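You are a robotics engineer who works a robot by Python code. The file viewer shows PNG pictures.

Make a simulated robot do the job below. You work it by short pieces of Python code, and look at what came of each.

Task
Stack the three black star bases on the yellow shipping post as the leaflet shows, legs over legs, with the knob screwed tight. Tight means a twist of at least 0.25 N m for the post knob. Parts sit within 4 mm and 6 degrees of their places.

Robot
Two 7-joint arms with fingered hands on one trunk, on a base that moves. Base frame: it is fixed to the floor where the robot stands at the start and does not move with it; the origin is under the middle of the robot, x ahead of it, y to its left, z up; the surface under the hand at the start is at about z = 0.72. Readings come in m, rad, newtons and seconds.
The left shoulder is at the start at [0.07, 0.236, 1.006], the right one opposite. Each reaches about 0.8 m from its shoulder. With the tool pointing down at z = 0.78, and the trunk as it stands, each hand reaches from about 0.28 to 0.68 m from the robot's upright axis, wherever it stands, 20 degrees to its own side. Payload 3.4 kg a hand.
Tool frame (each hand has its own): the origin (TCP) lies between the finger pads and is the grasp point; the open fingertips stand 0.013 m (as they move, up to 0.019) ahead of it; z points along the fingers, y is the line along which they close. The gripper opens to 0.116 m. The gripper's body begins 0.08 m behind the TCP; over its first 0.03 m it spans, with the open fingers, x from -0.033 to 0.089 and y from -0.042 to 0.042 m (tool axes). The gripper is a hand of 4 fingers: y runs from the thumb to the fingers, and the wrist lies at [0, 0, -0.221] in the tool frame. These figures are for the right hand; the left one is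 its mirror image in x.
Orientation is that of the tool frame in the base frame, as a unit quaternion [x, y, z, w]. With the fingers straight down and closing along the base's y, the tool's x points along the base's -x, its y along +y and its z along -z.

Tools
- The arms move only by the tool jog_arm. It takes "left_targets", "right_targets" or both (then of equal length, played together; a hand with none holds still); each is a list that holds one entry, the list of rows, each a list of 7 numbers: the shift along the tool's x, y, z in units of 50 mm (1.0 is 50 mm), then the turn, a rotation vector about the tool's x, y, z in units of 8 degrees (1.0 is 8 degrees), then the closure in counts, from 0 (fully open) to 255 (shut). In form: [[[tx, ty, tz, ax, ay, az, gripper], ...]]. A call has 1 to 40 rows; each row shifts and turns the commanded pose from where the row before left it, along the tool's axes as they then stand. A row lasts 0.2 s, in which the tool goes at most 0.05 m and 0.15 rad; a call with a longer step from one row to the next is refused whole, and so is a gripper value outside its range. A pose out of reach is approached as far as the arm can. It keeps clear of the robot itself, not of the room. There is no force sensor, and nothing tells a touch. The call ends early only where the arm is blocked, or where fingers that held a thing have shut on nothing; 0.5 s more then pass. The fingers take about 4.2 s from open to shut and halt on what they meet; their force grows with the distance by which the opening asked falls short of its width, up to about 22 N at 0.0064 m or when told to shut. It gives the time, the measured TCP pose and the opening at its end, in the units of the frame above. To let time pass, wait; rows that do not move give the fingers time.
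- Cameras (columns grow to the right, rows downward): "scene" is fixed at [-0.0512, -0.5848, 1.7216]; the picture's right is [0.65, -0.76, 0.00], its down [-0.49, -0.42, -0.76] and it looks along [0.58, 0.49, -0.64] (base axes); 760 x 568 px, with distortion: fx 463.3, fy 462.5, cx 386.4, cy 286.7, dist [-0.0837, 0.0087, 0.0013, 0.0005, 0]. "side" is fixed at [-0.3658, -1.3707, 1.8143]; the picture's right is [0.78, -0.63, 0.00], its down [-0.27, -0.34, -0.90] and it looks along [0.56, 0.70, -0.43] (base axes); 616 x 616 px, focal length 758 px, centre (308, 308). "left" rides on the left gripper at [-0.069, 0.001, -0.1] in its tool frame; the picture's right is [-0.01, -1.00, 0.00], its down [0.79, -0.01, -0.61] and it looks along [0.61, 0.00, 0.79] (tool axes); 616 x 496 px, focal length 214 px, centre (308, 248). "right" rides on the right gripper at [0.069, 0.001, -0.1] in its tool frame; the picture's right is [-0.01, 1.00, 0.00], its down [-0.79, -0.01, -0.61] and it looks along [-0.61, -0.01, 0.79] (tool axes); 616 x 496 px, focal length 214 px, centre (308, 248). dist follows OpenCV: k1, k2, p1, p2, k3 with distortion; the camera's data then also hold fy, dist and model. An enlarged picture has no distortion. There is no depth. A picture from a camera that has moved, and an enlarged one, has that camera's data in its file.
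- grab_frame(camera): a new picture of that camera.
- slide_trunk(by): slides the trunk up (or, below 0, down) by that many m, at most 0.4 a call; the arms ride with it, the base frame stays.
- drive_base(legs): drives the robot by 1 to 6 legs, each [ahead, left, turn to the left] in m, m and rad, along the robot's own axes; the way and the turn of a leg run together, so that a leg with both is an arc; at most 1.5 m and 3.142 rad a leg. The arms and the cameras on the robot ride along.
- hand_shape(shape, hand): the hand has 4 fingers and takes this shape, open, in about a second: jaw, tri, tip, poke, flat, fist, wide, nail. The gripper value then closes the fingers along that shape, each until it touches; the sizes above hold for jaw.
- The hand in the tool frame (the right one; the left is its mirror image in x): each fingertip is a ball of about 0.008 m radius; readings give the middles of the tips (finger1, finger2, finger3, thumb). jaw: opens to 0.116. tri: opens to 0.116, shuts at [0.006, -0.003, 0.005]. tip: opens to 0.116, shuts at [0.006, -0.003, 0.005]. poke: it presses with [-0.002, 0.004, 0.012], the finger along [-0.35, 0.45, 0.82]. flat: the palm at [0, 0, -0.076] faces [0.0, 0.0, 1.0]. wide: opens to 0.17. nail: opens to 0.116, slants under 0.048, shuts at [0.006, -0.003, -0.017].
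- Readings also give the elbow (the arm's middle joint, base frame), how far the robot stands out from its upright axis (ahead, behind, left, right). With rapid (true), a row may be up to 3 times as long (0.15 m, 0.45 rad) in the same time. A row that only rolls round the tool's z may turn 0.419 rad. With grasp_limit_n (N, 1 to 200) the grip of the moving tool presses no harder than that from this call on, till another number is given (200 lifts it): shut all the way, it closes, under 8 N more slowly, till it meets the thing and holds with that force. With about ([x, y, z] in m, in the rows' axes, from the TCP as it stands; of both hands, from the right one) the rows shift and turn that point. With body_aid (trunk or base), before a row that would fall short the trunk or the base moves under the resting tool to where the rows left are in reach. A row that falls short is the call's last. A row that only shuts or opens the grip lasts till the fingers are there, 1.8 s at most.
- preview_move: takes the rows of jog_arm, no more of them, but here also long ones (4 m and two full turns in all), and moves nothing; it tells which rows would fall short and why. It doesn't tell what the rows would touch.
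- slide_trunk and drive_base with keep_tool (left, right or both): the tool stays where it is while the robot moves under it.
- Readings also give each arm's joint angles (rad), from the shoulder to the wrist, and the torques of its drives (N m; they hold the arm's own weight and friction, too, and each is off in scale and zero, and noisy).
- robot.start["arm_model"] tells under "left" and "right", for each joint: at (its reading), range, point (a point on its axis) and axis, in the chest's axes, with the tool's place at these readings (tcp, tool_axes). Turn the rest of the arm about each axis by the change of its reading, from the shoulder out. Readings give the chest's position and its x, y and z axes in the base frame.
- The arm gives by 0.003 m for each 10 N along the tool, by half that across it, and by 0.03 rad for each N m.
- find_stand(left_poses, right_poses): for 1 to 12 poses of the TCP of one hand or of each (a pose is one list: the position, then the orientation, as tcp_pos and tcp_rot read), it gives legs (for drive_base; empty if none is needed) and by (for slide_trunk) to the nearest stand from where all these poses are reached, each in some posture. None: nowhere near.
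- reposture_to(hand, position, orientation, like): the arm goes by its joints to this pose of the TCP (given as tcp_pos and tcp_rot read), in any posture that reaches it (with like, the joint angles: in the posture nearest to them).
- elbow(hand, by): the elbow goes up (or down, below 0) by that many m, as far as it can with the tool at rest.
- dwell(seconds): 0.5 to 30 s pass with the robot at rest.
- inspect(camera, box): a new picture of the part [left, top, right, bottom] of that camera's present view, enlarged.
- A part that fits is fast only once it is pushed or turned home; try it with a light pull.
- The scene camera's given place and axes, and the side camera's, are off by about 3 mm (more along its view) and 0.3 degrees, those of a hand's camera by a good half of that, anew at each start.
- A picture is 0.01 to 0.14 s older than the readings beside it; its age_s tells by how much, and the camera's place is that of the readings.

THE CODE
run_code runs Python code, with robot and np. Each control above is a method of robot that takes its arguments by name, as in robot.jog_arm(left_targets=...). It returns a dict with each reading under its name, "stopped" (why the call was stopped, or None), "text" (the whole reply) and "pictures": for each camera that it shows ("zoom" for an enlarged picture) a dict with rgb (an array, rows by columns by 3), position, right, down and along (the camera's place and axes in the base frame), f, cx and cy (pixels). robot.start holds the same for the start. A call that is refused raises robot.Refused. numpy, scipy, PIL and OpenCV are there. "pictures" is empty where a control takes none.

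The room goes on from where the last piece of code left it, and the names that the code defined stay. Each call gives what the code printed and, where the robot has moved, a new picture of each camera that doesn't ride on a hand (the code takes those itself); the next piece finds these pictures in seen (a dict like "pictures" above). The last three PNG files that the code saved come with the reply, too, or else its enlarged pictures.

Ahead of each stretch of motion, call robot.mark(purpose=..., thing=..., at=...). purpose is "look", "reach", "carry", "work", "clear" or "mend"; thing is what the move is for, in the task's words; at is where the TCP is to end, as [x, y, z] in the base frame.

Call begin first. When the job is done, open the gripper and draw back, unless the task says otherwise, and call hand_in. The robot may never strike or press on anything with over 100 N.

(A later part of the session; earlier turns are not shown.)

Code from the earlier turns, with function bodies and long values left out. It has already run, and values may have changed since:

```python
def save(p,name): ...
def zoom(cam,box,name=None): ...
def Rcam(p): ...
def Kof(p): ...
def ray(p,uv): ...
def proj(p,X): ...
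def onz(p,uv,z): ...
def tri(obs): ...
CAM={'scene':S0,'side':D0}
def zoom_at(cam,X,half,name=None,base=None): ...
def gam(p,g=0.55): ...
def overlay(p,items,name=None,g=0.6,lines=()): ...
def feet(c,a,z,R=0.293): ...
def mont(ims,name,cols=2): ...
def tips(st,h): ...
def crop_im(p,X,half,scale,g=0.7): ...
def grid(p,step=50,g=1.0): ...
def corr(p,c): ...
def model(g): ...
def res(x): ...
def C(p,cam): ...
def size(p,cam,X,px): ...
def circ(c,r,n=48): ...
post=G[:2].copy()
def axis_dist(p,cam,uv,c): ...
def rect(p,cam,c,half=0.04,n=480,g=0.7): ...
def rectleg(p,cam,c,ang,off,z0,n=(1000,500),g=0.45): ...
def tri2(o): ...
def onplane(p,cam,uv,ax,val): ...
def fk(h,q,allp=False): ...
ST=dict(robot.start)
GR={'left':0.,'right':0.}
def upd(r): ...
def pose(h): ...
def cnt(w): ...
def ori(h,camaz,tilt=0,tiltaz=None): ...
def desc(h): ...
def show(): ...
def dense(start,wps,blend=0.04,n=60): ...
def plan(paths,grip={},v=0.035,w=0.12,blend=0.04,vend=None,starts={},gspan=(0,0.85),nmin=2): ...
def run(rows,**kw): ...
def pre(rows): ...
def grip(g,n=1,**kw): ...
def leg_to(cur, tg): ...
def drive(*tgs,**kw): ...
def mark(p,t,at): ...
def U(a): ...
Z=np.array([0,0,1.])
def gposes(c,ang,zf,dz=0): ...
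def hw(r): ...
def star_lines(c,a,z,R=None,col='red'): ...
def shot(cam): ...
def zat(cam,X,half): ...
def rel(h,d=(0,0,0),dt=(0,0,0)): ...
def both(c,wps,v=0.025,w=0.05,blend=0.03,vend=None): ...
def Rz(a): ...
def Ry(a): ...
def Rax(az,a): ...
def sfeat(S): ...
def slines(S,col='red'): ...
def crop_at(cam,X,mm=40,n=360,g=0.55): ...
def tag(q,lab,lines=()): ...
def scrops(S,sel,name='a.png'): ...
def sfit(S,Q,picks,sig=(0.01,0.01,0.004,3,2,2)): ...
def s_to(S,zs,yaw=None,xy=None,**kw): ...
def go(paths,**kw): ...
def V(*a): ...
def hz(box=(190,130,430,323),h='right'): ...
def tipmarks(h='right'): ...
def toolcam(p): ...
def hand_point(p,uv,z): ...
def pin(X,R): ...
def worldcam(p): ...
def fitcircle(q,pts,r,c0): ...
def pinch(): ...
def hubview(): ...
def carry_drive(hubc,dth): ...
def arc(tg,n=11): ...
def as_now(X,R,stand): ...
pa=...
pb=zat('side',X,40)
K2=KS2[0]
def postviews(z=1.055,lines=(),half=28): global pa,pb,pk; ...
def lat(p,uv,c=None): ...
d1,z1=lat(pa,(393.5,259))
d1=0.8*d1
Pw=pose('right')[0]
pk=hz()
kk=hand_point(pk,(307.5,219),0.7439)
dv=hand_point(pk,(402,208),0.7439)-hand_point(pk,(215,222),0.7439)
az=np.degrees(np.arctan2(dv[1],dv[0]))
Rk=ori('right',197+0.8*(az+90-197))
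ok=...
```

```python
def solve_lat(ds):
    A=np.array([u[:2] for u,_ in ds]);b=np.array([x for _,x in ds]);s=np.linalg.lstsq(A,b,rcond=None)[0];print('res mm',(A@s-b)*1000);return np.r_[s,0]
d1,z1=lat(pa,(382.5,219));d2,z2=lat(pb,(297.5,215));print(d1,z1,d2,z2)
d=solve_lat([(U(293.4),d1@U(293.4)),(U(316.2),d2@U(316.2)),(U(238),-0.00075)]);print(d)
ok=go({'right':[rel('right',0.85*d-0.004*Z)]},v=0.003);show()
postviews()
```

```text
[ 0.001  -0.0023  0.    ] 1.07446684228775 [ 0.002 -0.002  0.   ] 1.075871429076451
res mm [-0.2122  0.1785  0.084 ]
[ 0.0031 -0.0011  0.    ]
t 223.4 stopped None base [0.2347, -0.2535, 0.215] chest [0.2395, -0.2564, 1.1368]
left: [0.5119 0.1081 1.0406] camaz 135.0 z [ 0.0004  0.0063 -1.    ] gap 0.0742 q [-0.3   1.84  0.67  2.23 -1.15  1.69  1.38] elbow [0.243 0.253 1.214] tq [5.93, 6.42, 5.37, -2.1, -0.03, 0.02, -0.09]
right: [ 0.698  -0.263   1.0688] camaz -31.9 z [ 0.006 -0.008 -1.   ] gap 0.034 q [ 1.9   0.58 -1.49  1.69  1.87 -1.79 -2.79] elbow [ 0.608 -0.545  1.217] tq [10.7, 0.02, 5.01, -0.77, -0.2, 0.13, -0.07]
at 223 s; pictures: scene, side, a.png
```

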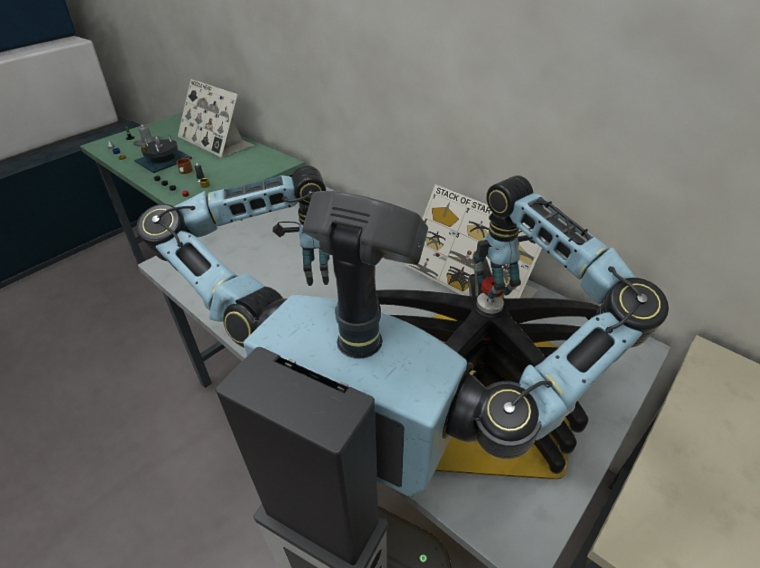

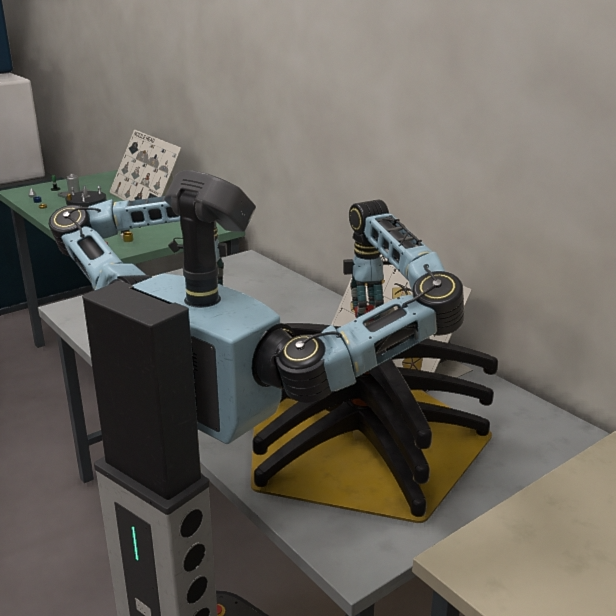

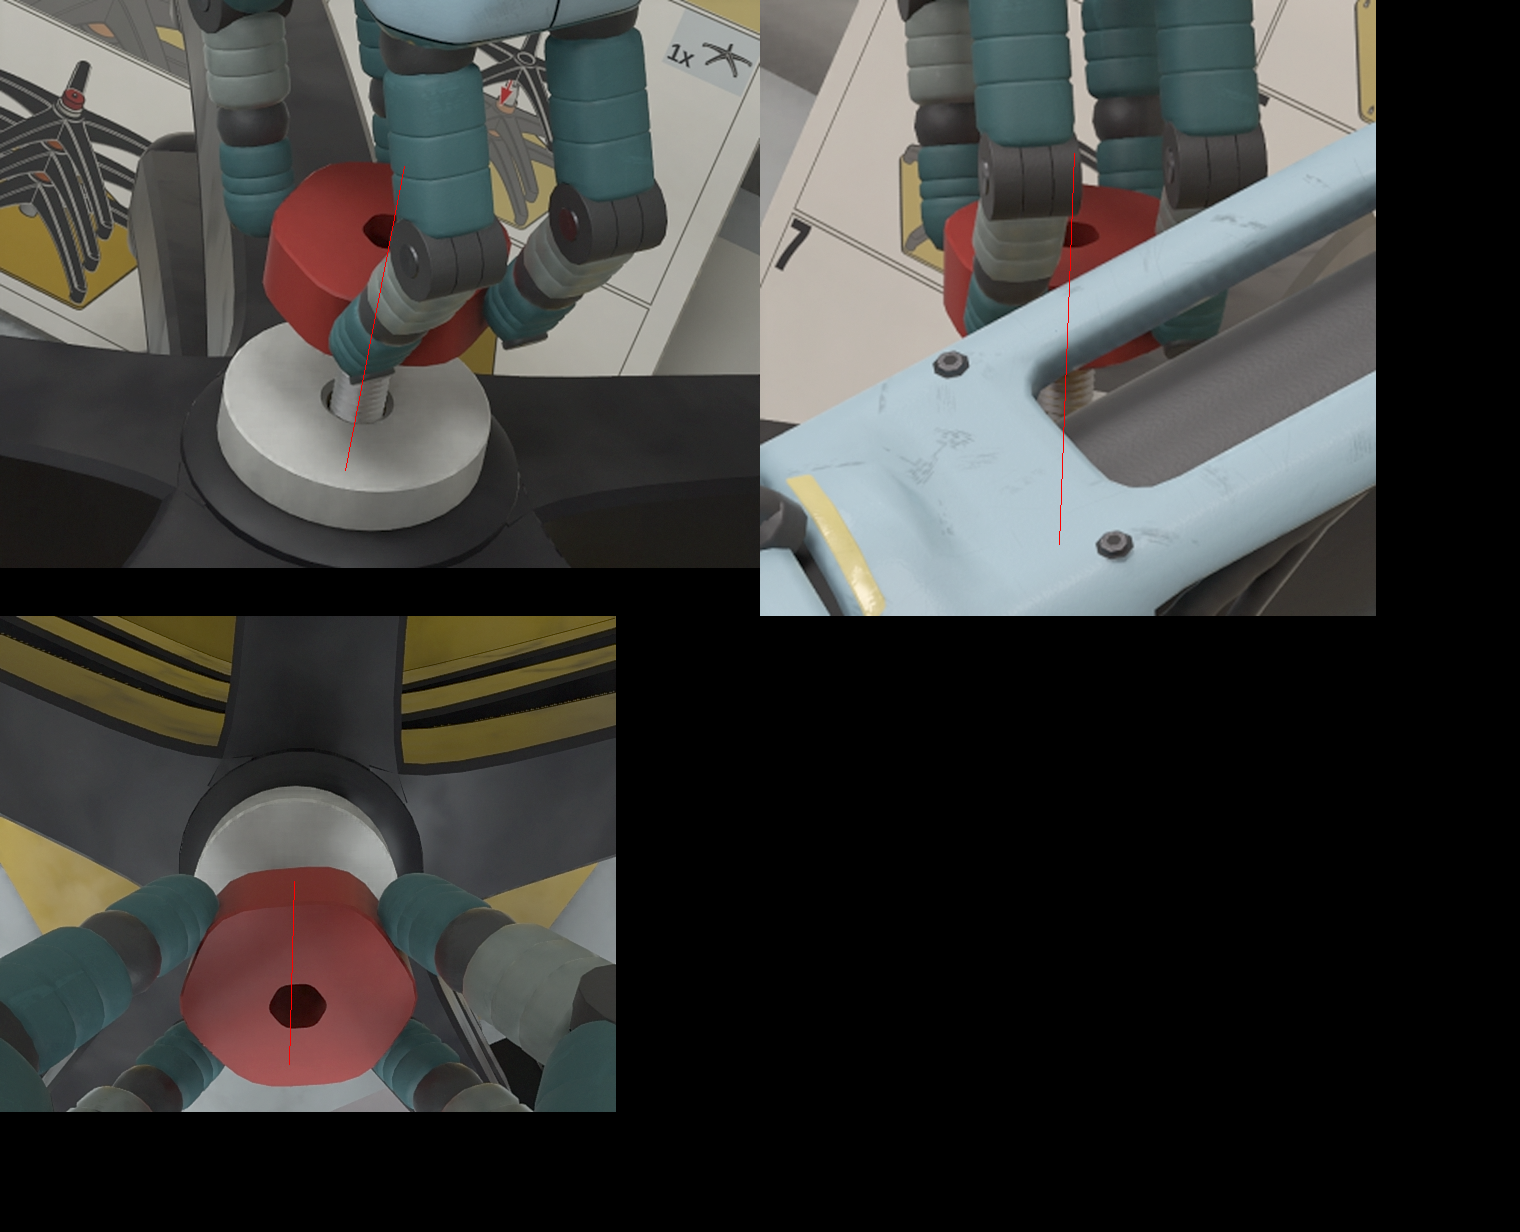

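```python
d=0.0008*U(40)
ok=go({'right':[rel('right',d-0.001*Z),rel('right',d-0.0055*Z)]},v=0.002,blend=0.0003);show();print(ST['right_fingertips'])
postviews()
```

```text
t 224.5 stopped None base [0.2347, -0.2535, 0.215] chest [0.2394, -0.2561, 1.1369]
left: [0.5118 0.1083 1.0406] camaz 135.0 z [ 0.0004  0.0063 -1.    ] gap 0.0742 q [-0.3   1.84  0.67  2.23 -1.15  1.69  1.38] elbow [0.243 0.253 1.214] tq [5.43, 6.21, 5.34, -2.01, -0.05, 0.01, -0.1]
right: [ 0.6982 -0.2622  1.0651] camaz -31.9 z [ 0.0085 -0.0066 -0.9999] gap 0.034 q [ 1.89  0.58 -1.49  1.7   1.86 -1.78 -2.79] elbow [ 0.608 -0.547  1.215] tq [9.33, -0.26, 3.94, -0.05, 0.17, -0.03, -0.03]
[[0.0185, 0.0257, 0.0044], [-0.0194, 0.0238, 0.0035], [-0.0192, -0.0259, 0.0037], [0.0189, -0.0242, 0.0031]]
at 225 s; pictures: scene, side, a.png
```

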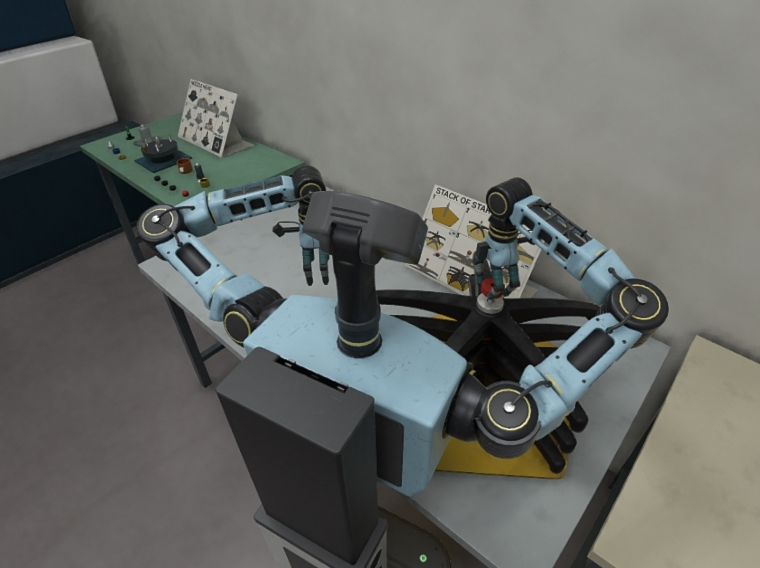

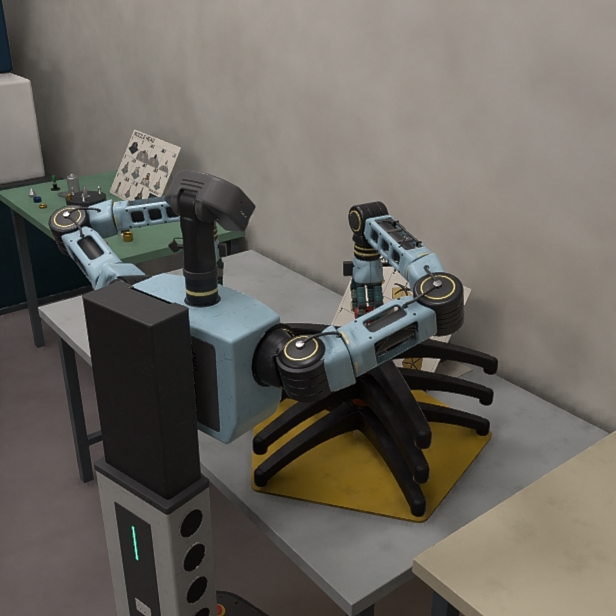

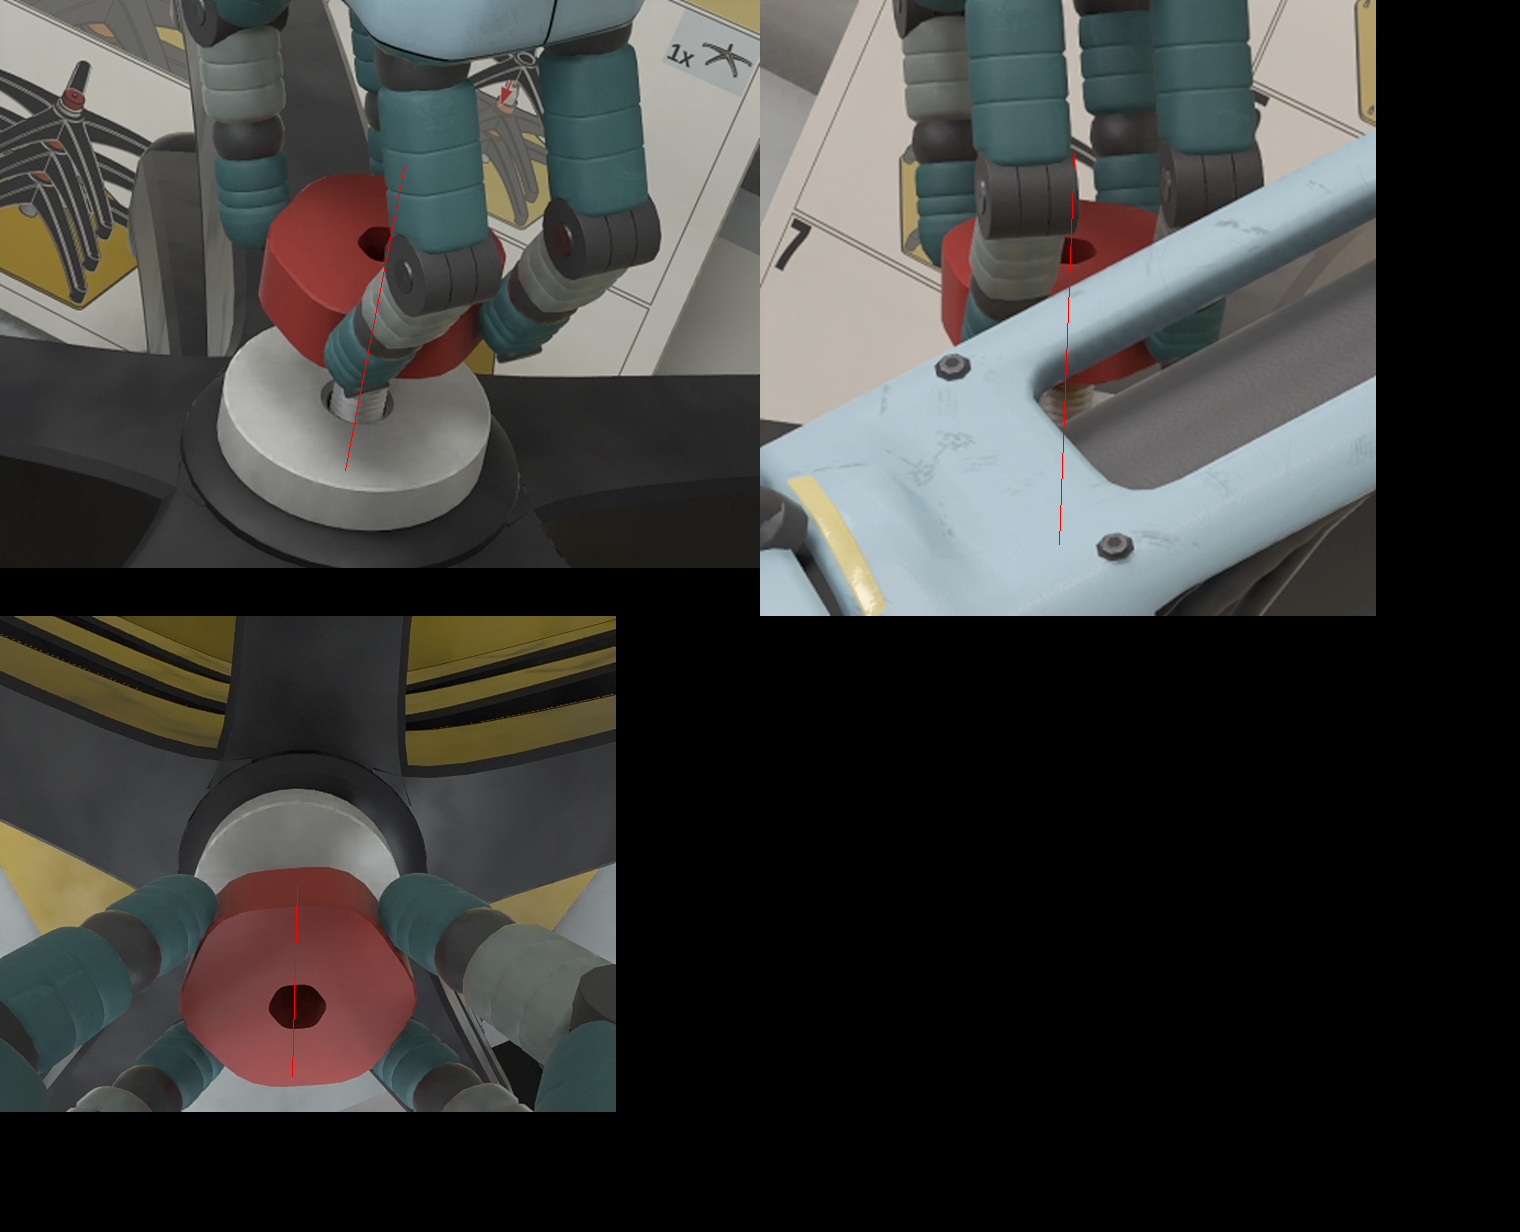

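```python
mark('work','post knob',np.r_[post,1.04])
def roll_rows(deg,feed=0.,step=23.5,g=None):
    n=int(np.ceil(abs(deg)/step-1e-6));g=GR['right'] if g is None else g
    return [[0.,0.,feed/n/0.05,0.,0.,deg/n/8,float(g)]]*n
zk0=lat(pa,(386.5,245))[1];print(zk0)
try:
    r=run({'right_targets':[roll_rows(300,0.0015,step=19)]})
except robot.Refused as e:
    print('refused',e)
    r=run({'right_targets':[[[0,0,0.0007/0.05,0,0,1.0,255.]]+roll_rows(142,step=19)+[[0,0,0.0008/0.05,0,0,1.0,255.]]+roll_rows(142,step=19)]})
show();print(ST['right_fingertips'])
postviews()
```

```text
1.0674571102342116
t 228.3 stopped None base [0.2347, -0.2535, 0.215] chest [0.2398, -0.2559, 1.1365]
left: [0.512  0.1084 1.0405] camaz 135.0 z [ 0.0004  0.0063 -1.    ] gap 0.0742 q [-0.3   1.84  0.67  2.23 -1.15  1.69  1.38] elbow [0.243 0.253 1.214] tq [5.42, 6.76, 5.32, -2.16, -0.05, 0.02, -0.1]
right: [ 0.6982 -0.2613  1.0614] camaz 28.2 z [ 0.001  -0.0039 -1.    ] gap 0.0339 q [ 2.37  0.49 -2.09  1.7   2.24 -1.44  2.27] elbow [ 0.562 -0.536  1.308] tq [10.41, -0.59, 3.84, -2.1, 0.1, -0.34, -0.06]
[[0.0185, 0.0257, 0.0044], [-0.0194, 0.0238, 0.0035], [-0.0192, -0.0259, 0.0037], [0.0189, -0.0242, 0.0031]]
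at 228 s; pictures: scene, side, a.png
```

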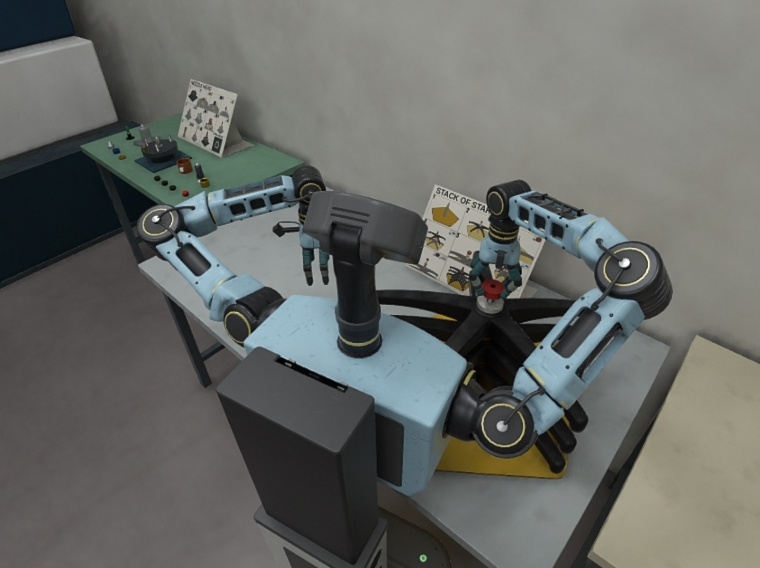

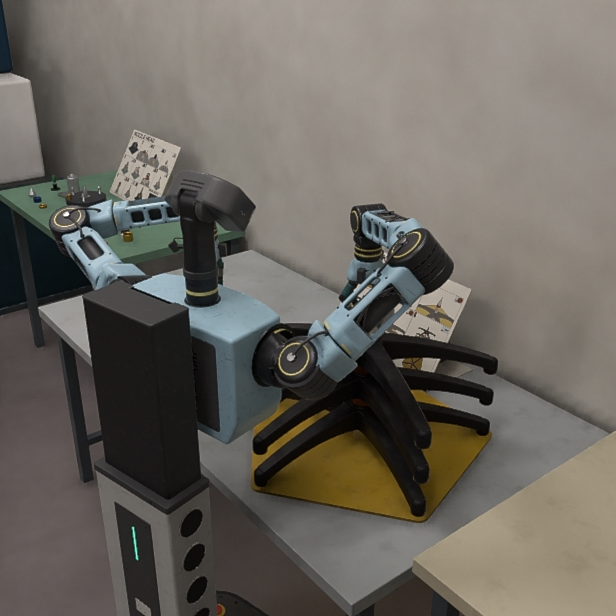

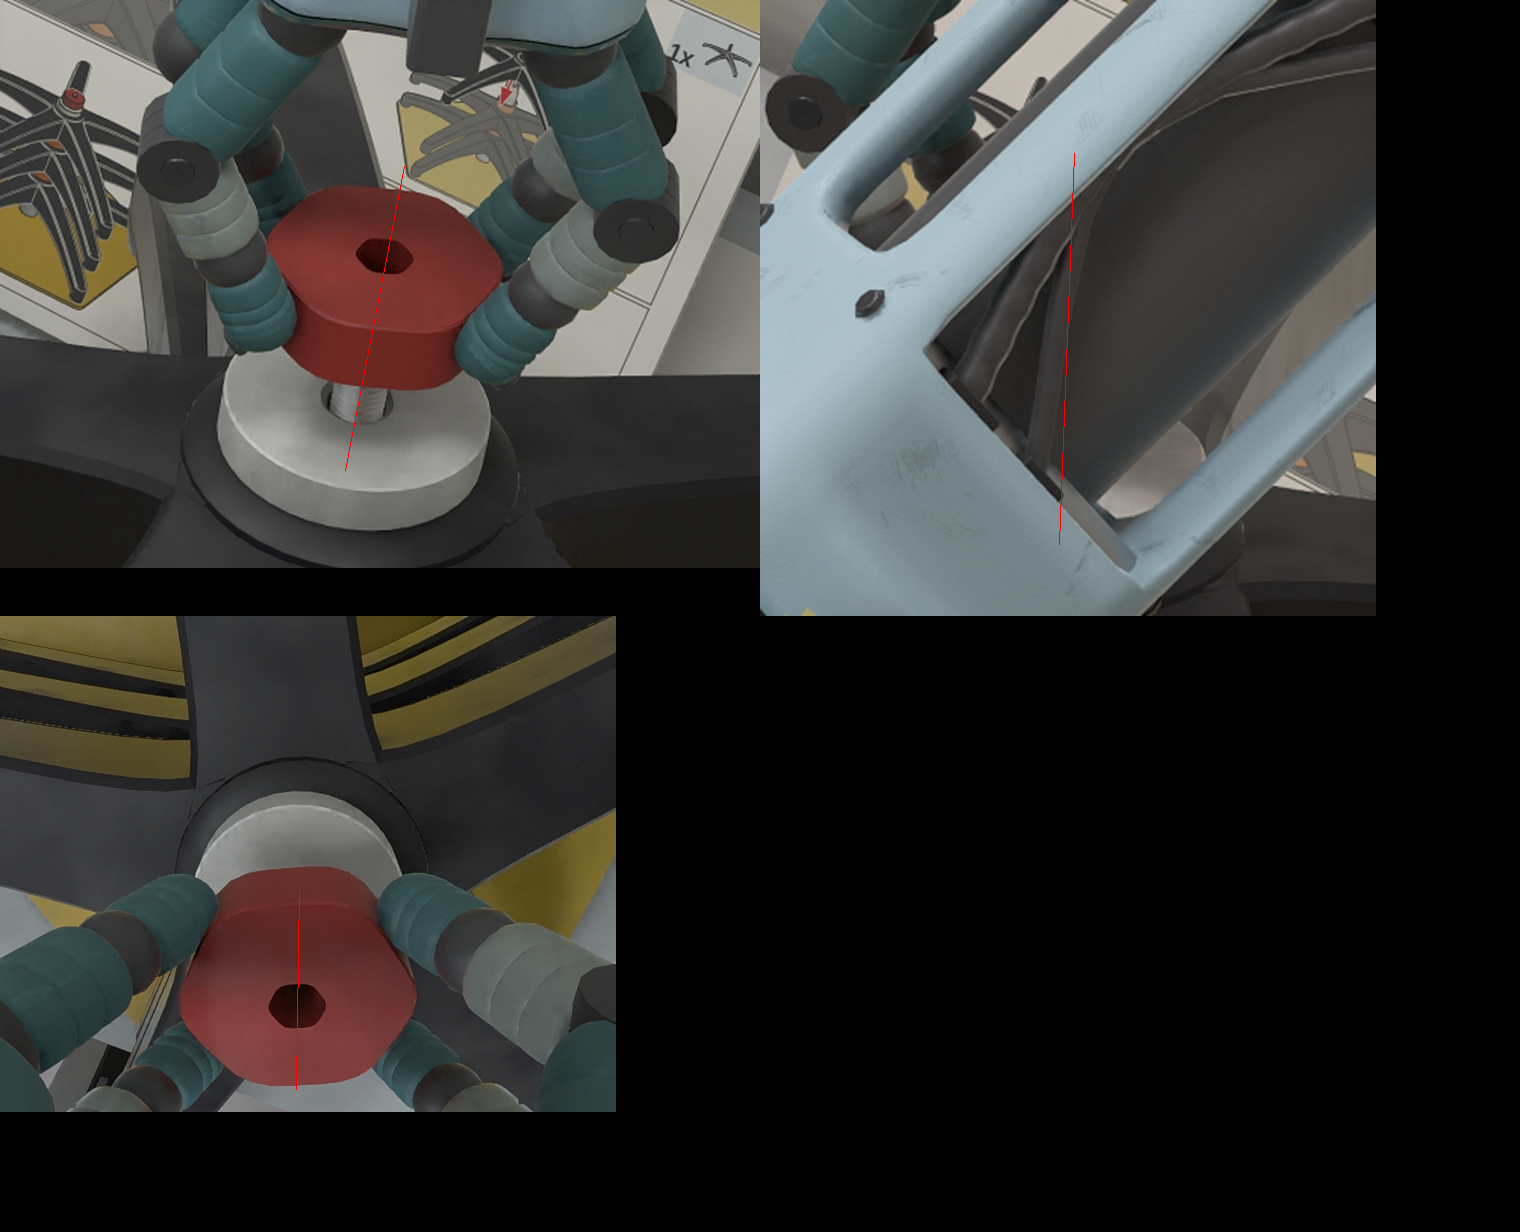

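```python
zk1=lat(pa,(384.5,256))[1];print(zk1)
OPEN=cnt(0.05)
grip({'right':OPEN});print(ST['t'],ST['right_finger_gap'],ST['right_fingertips']);show()
p1=zat('scene',np.r_[post,1.055],28);k1=hz((190,90,430,283))
if ST['right_finger_gap']>0.047:
    r=run({'right_targets':[roll_rows(-300)]});show()
p2=zat('scene',np.r_[post,1.055],28);k2=hz((190,90,430,283))
mont([overlay(p,[],g=0.75) for p in (p1,p2,k1,k2)],'a.png')
```

```text
1.0642873738447092
229.3 0.0512 [[0.019, 0.0329, 0.0043], [-0.0196, 0.0326, 0.0038], [-0.0195, -0.0328, 0.0038], [0.0196, -0.034, 0.0048]]
t 229.3 stopped None base [0.2346, -0.2535, 0.215] chest [0.2392, -0.2563, 1.1365]
left: [0.5117 0.1082 1.0406] camaz 134.9 z [ 0.0005  0.0063 -1.    ] gap 0.0742 q [-0.3   1.84  0.67  2.23 -1.15  1.69  1.38] elbow [0.243 0.253 1.214] tq [5.35, 6.99, 5.38, -2.33, 0.0, -0.01, -0.12]
right: [ 0.6972 -0.2616  1.0612] camaz 28.5 z [-0.0034 -0.0029 -1.    ] gap 0.0512 q [ 2.37  0.49 -2.09  1.7   2.24 -1.44  2.26] elbow [ 0.562 -0.536  1.308] tq [9.62, -0.75, 3.81, -3.03, -0.09, 0.06, -0.09]
t 232.5 stopped None base [0.2347, -0.2535, 0.215] chest [0.2381, -0.256, 1.1369]
left: [0.5118 0.1082 1.0406] camaz 135.0 z [ 0.0004  0.0063 -1.    ] gap 0.0742 q [-0.3   1.84  0.67  2.23 -1.15  1.69  1.38] elbow [0.243 0.253 1.214] tq [5.84, 6.42, 5.43, -2.09, -0.03, 0.04, -0.09]
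right: [ 0.6982 -0.2618  1.0603] camaz -31.6 z [-0.0016 -0.0058 -1.    ] gap 0.0509 q [ 1.88  0.58 -1.49  1.7   1.86 -1.78 -2.79] elbow [ 0.609 -0.544  1.213] tq [10.71, -0.68, 5.05, -0.81, -0.11, 0.04, -0.1]
at 233 s; pictures: scene, side, a.png
```

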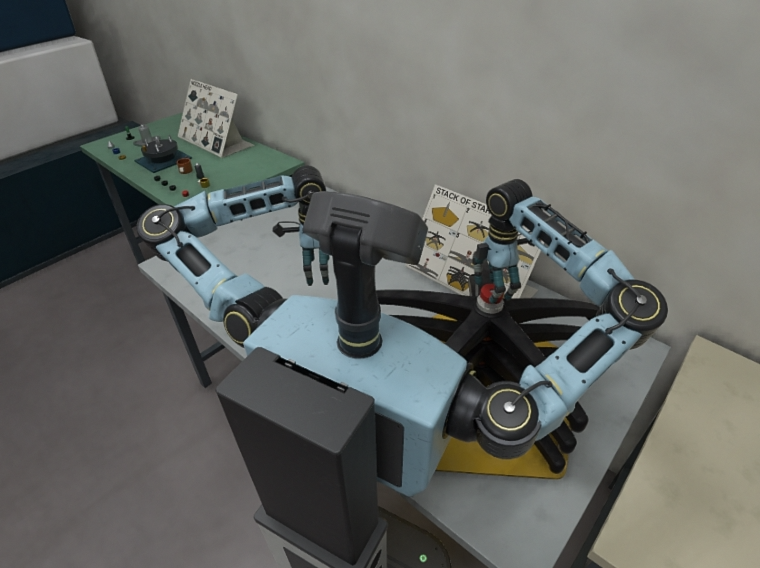

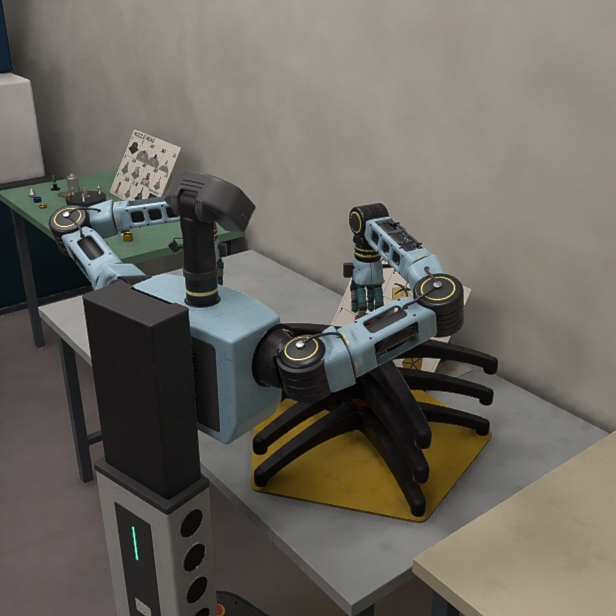

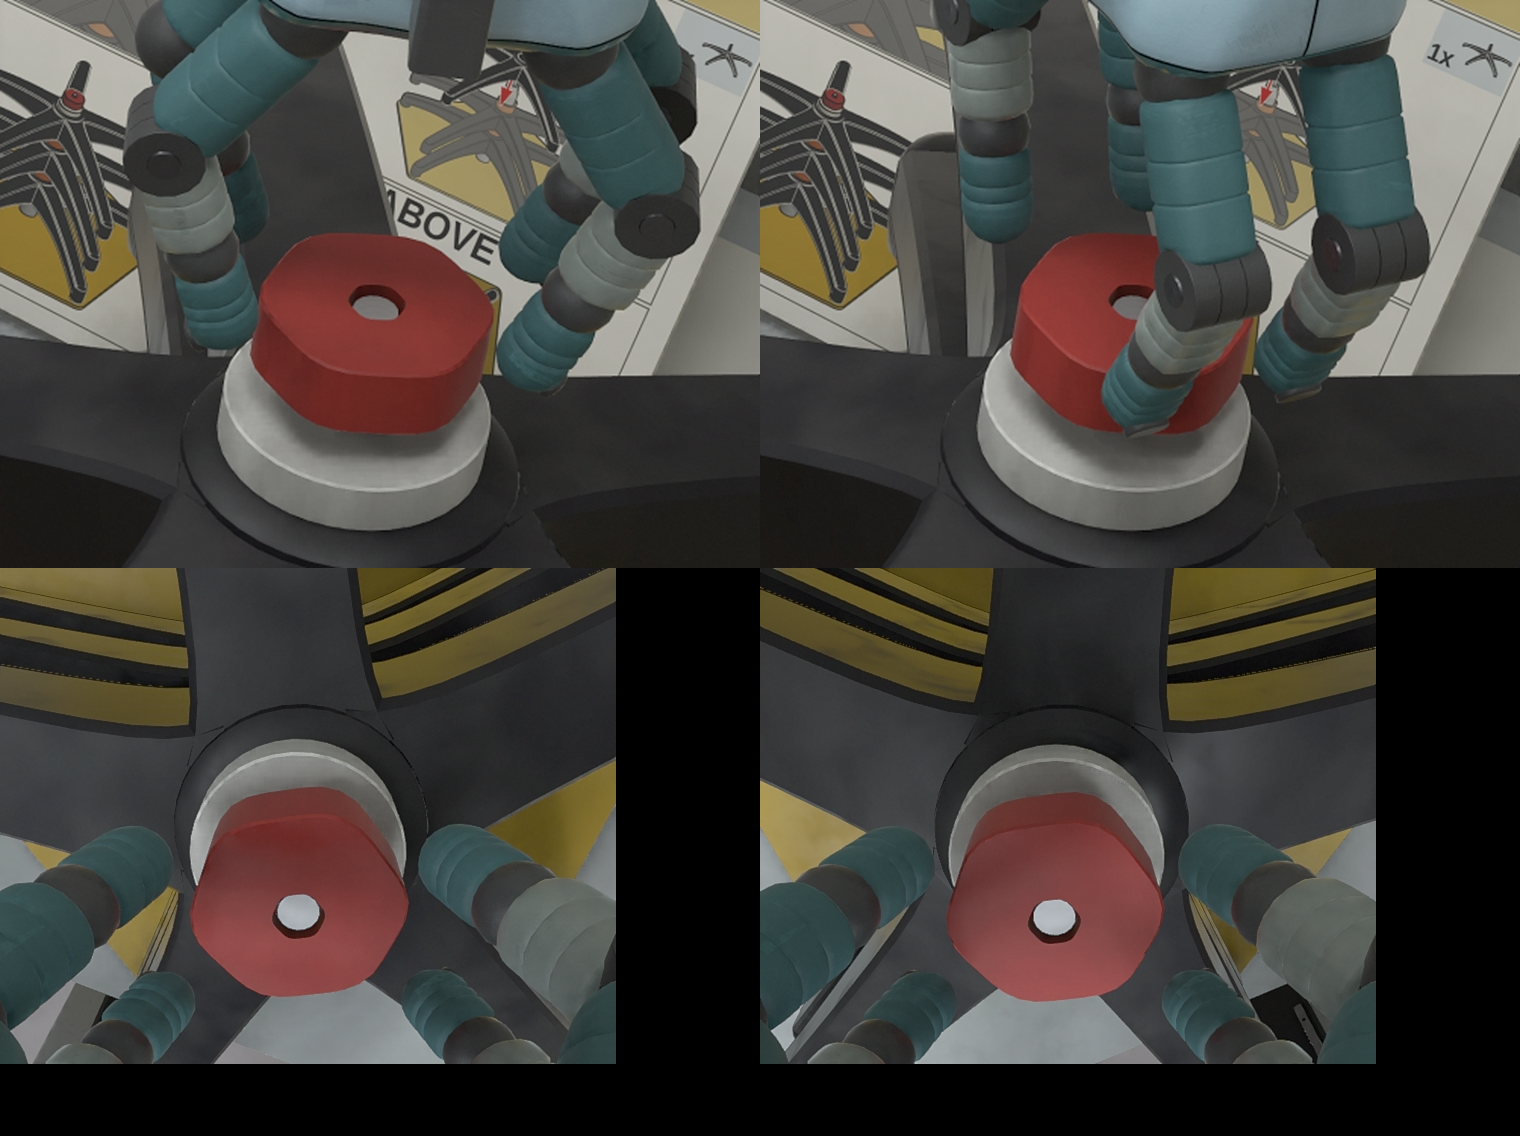

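```python
zk2=lat(p1,(377,302.5))[1];print(zk2,zk1-zk2)
r=run({'right_targets':[[[0,0,s*(zk1-zk2)/0.05,0,0,0,cnt(g)] for s,g in((0.3,0.05),(0.45,0.047),(0.25,0.044))]]})
grip({'right':255},grasp_limit_n=10);show();print(ST['right_fingertips'])
p1=zat('scene',np.r_[post,1.055],28);k1=hz((190,90,430,283))
r=run({'right_targets':[[[0,0,0.001/0.05,0,0,0,255.]]*2]});show()
p2=zat('scene',np.r_[post,1.055],28);k2=hz((190,90,430,283))
mont([overlay(p,[],g=0.75) for p in (p1,p2,k1,k2)],'a.png')
```

```text
1.050797082783029 0.013490291061680093
t 235.2 stopped None base [0.2347, -0.2535, 0.215] chest [0.2403, -0.2553, 1.1371]
left: [0.5121 0.1085 1.0404] camaz 135.0 z [ 0.0004  0.0063 -1.    ] gap 0.0742 q [-0.3   1.84  0.67  2.23 -1.15  1.69  1.38] elbow [0.243 0.253 1.214] tq [6.22, 6.12, 5.41, -1.98, -0.04, 0.05, -0.09]
right: [ 0.6971 -0.2622  1.0491] camaz -31.7 z [-0.0011 -0.0038 -1.    ] gap 0.0343 q [ 1.86  0.59 -1.5   1.72  1.84 -1.76 -2.78] elbow [ 0.61  -0.548  1.207] tq [11.26, 0.38, 4.9, -0.25, 0.23, -0.35, -0.03]
[[0.0193, 0.0243, 0.0052], [-0.0192, 0.0232, 0.0038], [-0.0188, -0.0268, 0.0042], [0.019, -0.0252, 0.0047]]
t 235.8 stopped None base [0.2347, -0.2535, 0.215] chest [0.2402, -0.2555, 1.1372]
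left: [0.512  0.1083 1.0406] camaz 135.0 z [ 0.0004  0.0063 -1.    ] gap 0.0742 q [-0.3   1.83  0.67  2.23 -1.15  1.69  1.38] elbow [0.243 0.253 1.214] tq [5.44, 6.52, 5.34, -2.13, -0.05, -0.02, -0.11]
right: [ 0.697  -0.2621  1.0488] camaz -31.7 z [-0.0016 -0.0058 -1.    ] gap 0.0344 q [ 1.85  0.59 -1.5   1.72  1.84 -1.76 -2.78] elbow [ 0.61  -0.548  1.207] tq [9.78, -0.76, 4.17, 0.05, 0.26, -0.17, -0.05]
at 236 s; pictures: scene, side, a.png
```

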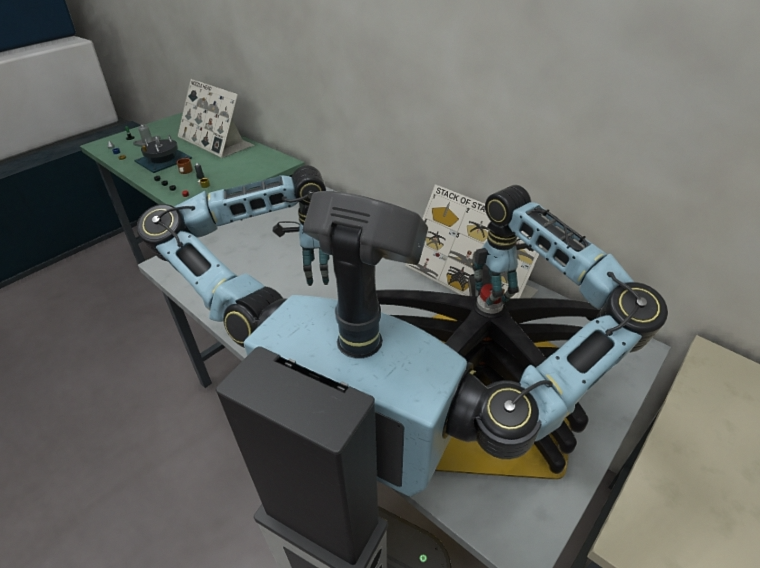

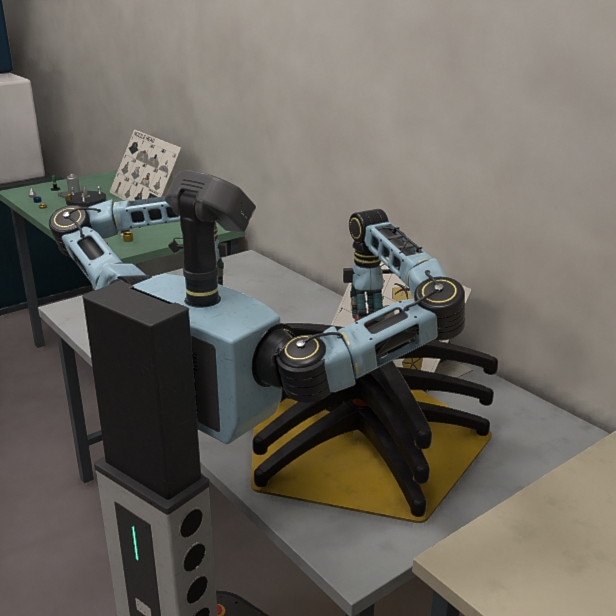

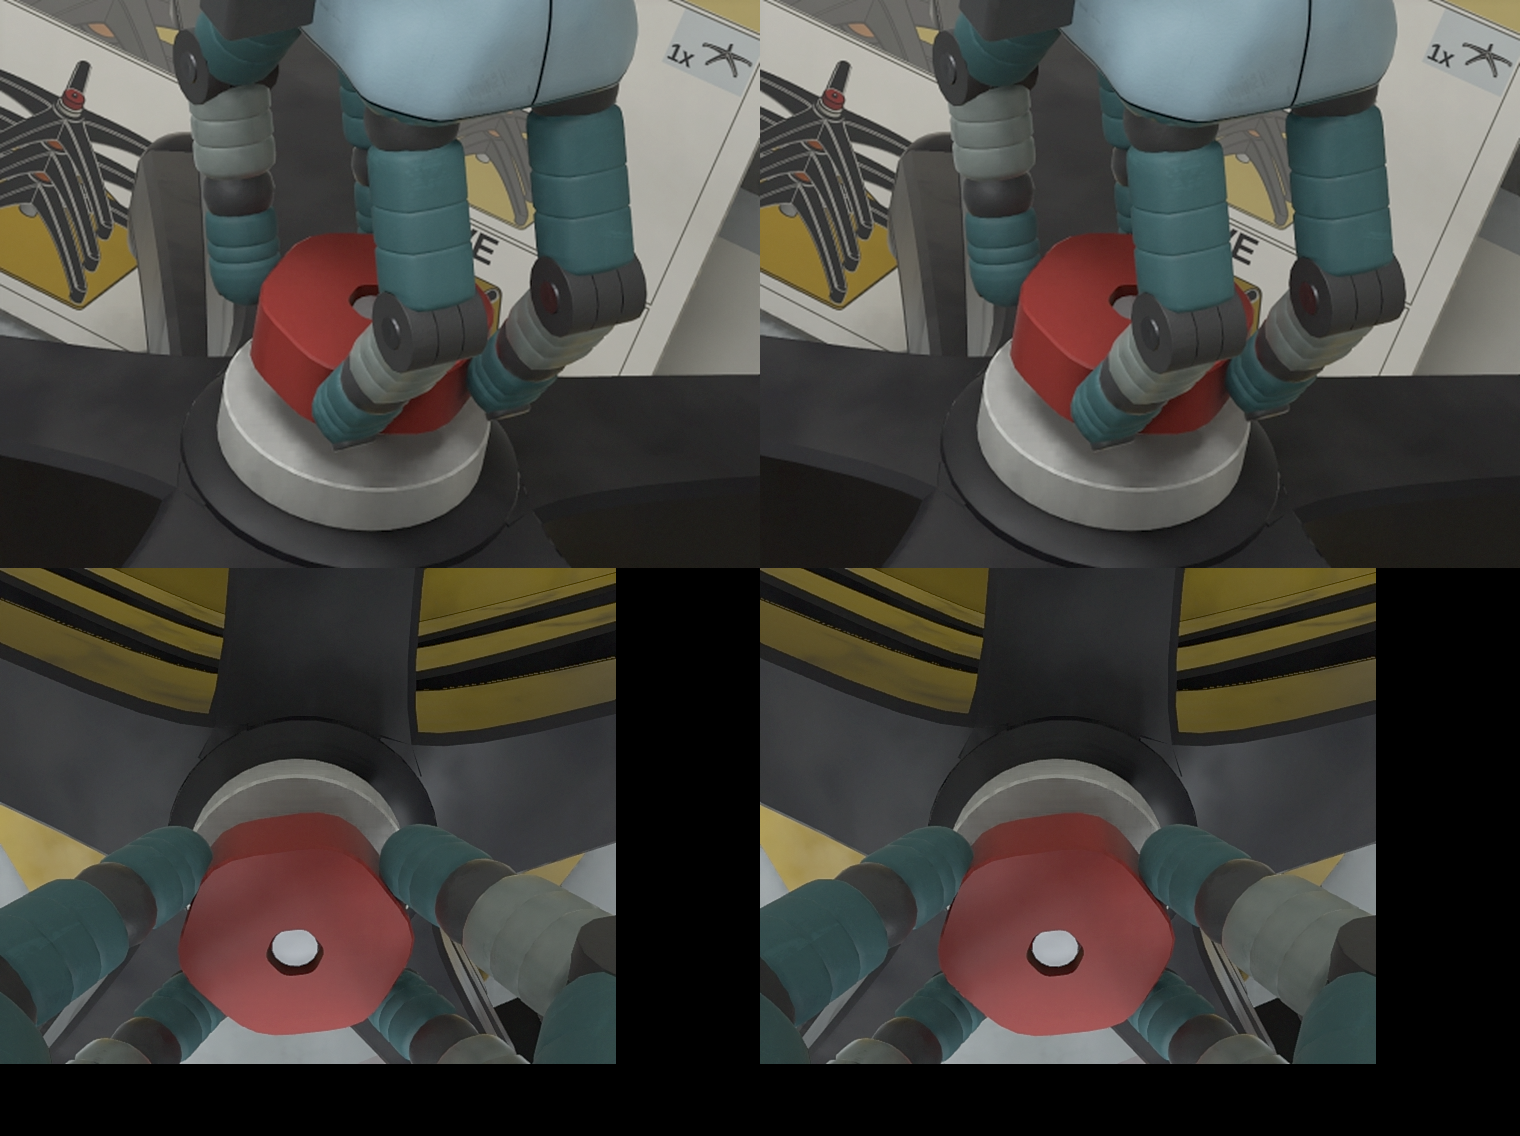

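```python
def kshow(): print('t',ST['t'],ST['stopped'],np.array(ST['right_tcp_pos']),'camaz',round(np.degrees(np.arctan2(*pose('right')[1].as_matrix()[1::-1,0])),1),'gap',ST['right_finger_gap'],'j7',ST['right_joint angles'][6],'tq',ST['right_joint torques'])
r=run({'right_targets':[roll_rows(300,0.0012)]});kshow();print(ST['right_fingertips'])
p2=zat('scene',np.r_[post,1.055],28);k2=hz((190,90,430,283))
mont([overlay(p,[],g=0.75) for p in (p2,k2)],'a.png')
```

```text
t 239.1 None [ 0.6982 -0.2618  1.0468] camaz 28.1 gap 0.0342 j7 2.306 tq [9.3, -0.02, 2.7, -1.46, 0.02, -0.12, 0.01]
[[0.0193, 0.0243, 0.0052], [-0.0193, 0.0243, 0.0046], [-0.0189, -0.0247, 0.0039], [0.0191, -0.0244, 0.0046]]
at 239 s; pictures: scene, side, a.png
```

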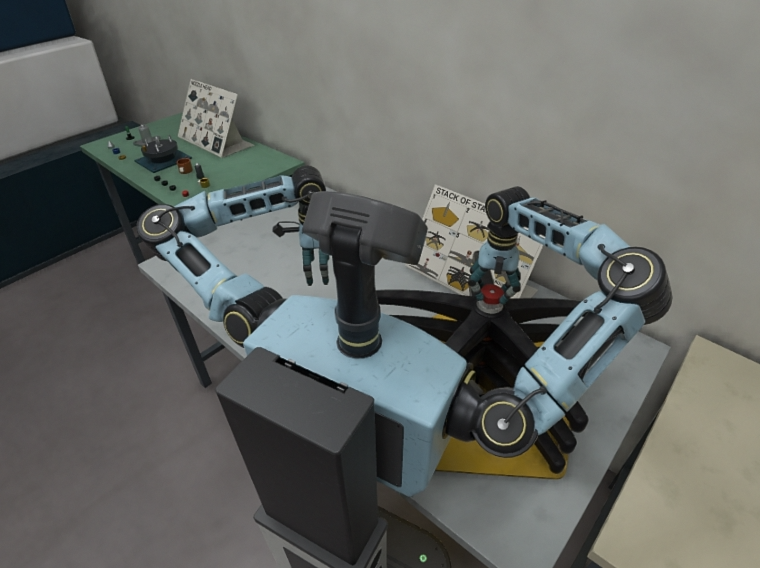

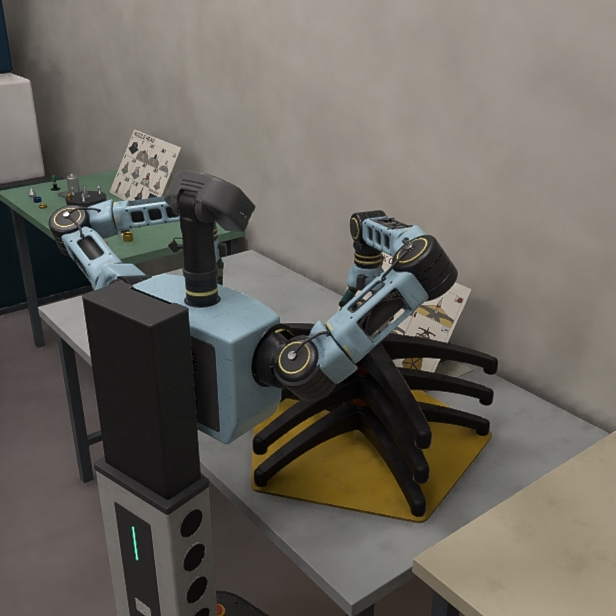

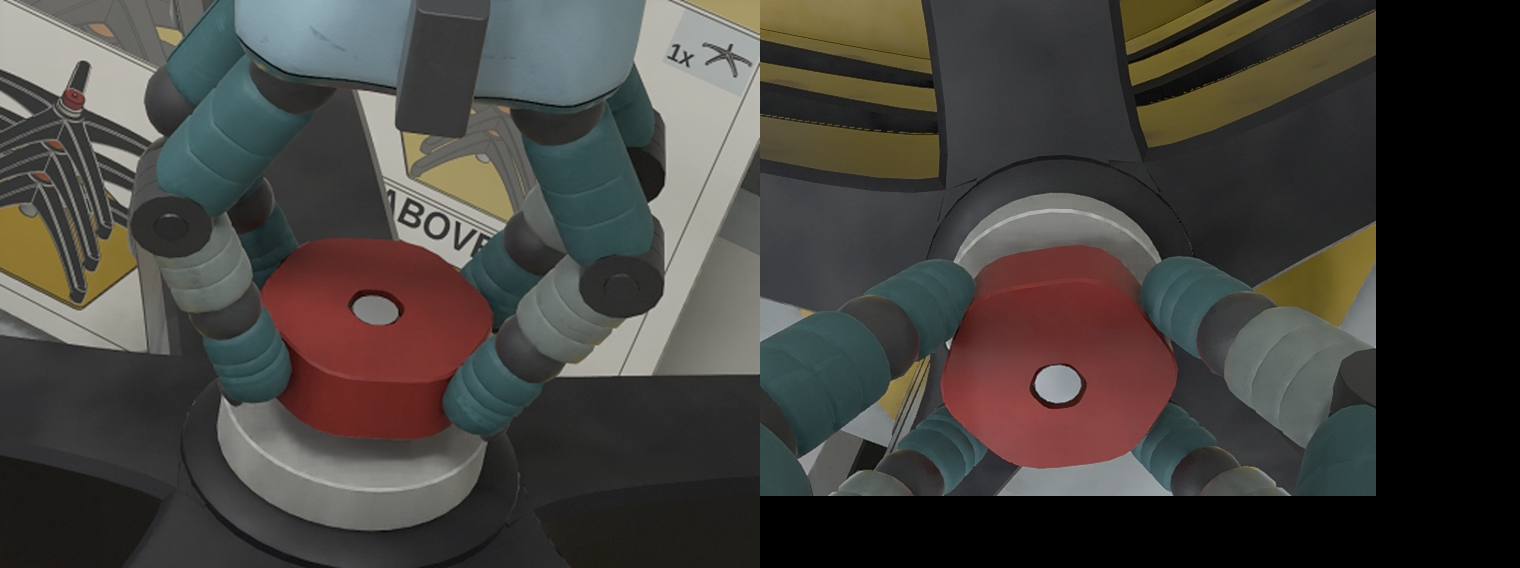

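```python
def knob_z(p):
    """height of the knob from the lowest edge of its red outline and from its far edge"""
    a=np.asarray(p['rgb']).astype(int);m=(a[...,0]>1.7*a[...,1]+8)&(a[...,0]>1.7*a[...,2]+8);m[:200]=0;m[:,:350]=0;m[:,390:]=0
    ys=np.where(m.sum(1)>20)[0];return ys.min(),ys.max()
def regrip(lim=10):
    grip({'right':OPEN})
    if ST['right_finger_gap']<0.047: print('not open');return False
    r=run({'right_targets':[roll_rows(-300)]})
    if r['stopped']: return False
    r=grip({'right':255},grasp_limit_n=lim);kshow();return 0.031<ST['right_finger_gap']<0.038
print(knob_z(p2));ims=[]
for i in range(3):
    if not regrip(): break
    r=run({'right_targets':[roll_rows(300,0.00146)]});kshow()
    p2=zat('scene',np.r_[post,1.055],28);print(knob_z(p2));ims.append(overlay(p2,[],g=0.75))
    if r['stopped'] or ST['right_joint torques'][6]>0.15: break
ims.append(overlay(hz((190,90,430,283)),[],g=0.75));mont(ims,'a.png')
```

```text
(np.int64(239), np.int64(437))
t 245.0 None [ 0.6994 -0.2613  1.0442] camaz -31.8 gap 0.0344 j7 -2.78 tq [11.16, -0.58, 5.03, -0.67, -0.09, -0.03, -0.07]
t 248.3 None [ 0.6991 -0.2619  1.0431] camaz 27.9 gap 0.0346 j7 2.311 tq [11.32, -0.02, 3.52, -3.08, -0.21, -0.47, 0.01]
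(np.int64(244), np.int64(442))
t 254.1 None [ 0.6983 -0.2618  1.0423] camaz -31.9 gap 0.0365 j7 -2.775 tq [11.46, 0.14, 5.12, -0.54, -0.01, -0.15, -0.09]
t 257.4 None [ 0.6989 -0.2618  1.0413] camaz 27.8 gap 0.0346 j7 2.323 tq [10.17, -0.32, 3.6, -2.29, 0.2, -0.82, 0.0]
(np.int64(249), np.int64(447))
t 263.3 None [ 0.6982 -0.2616  1.0416] camaz -31.8 gap 0.0356 j7 -2.779 tq [11.58, -0.51, 5.03, -0.57, 0.03, -0.23, -0.05]
t 266.5 None [ 0.6991 -0.2623  1.0398] camaz 28.0 gap 0.0351 j7 2.32 tq [12.08, 0.0, 4.44, -3.41, -0.25, -0.46, -0.02]
(np.int64(254), np.int64(452))
at 267 s; pictures: scene, side, a.png
```

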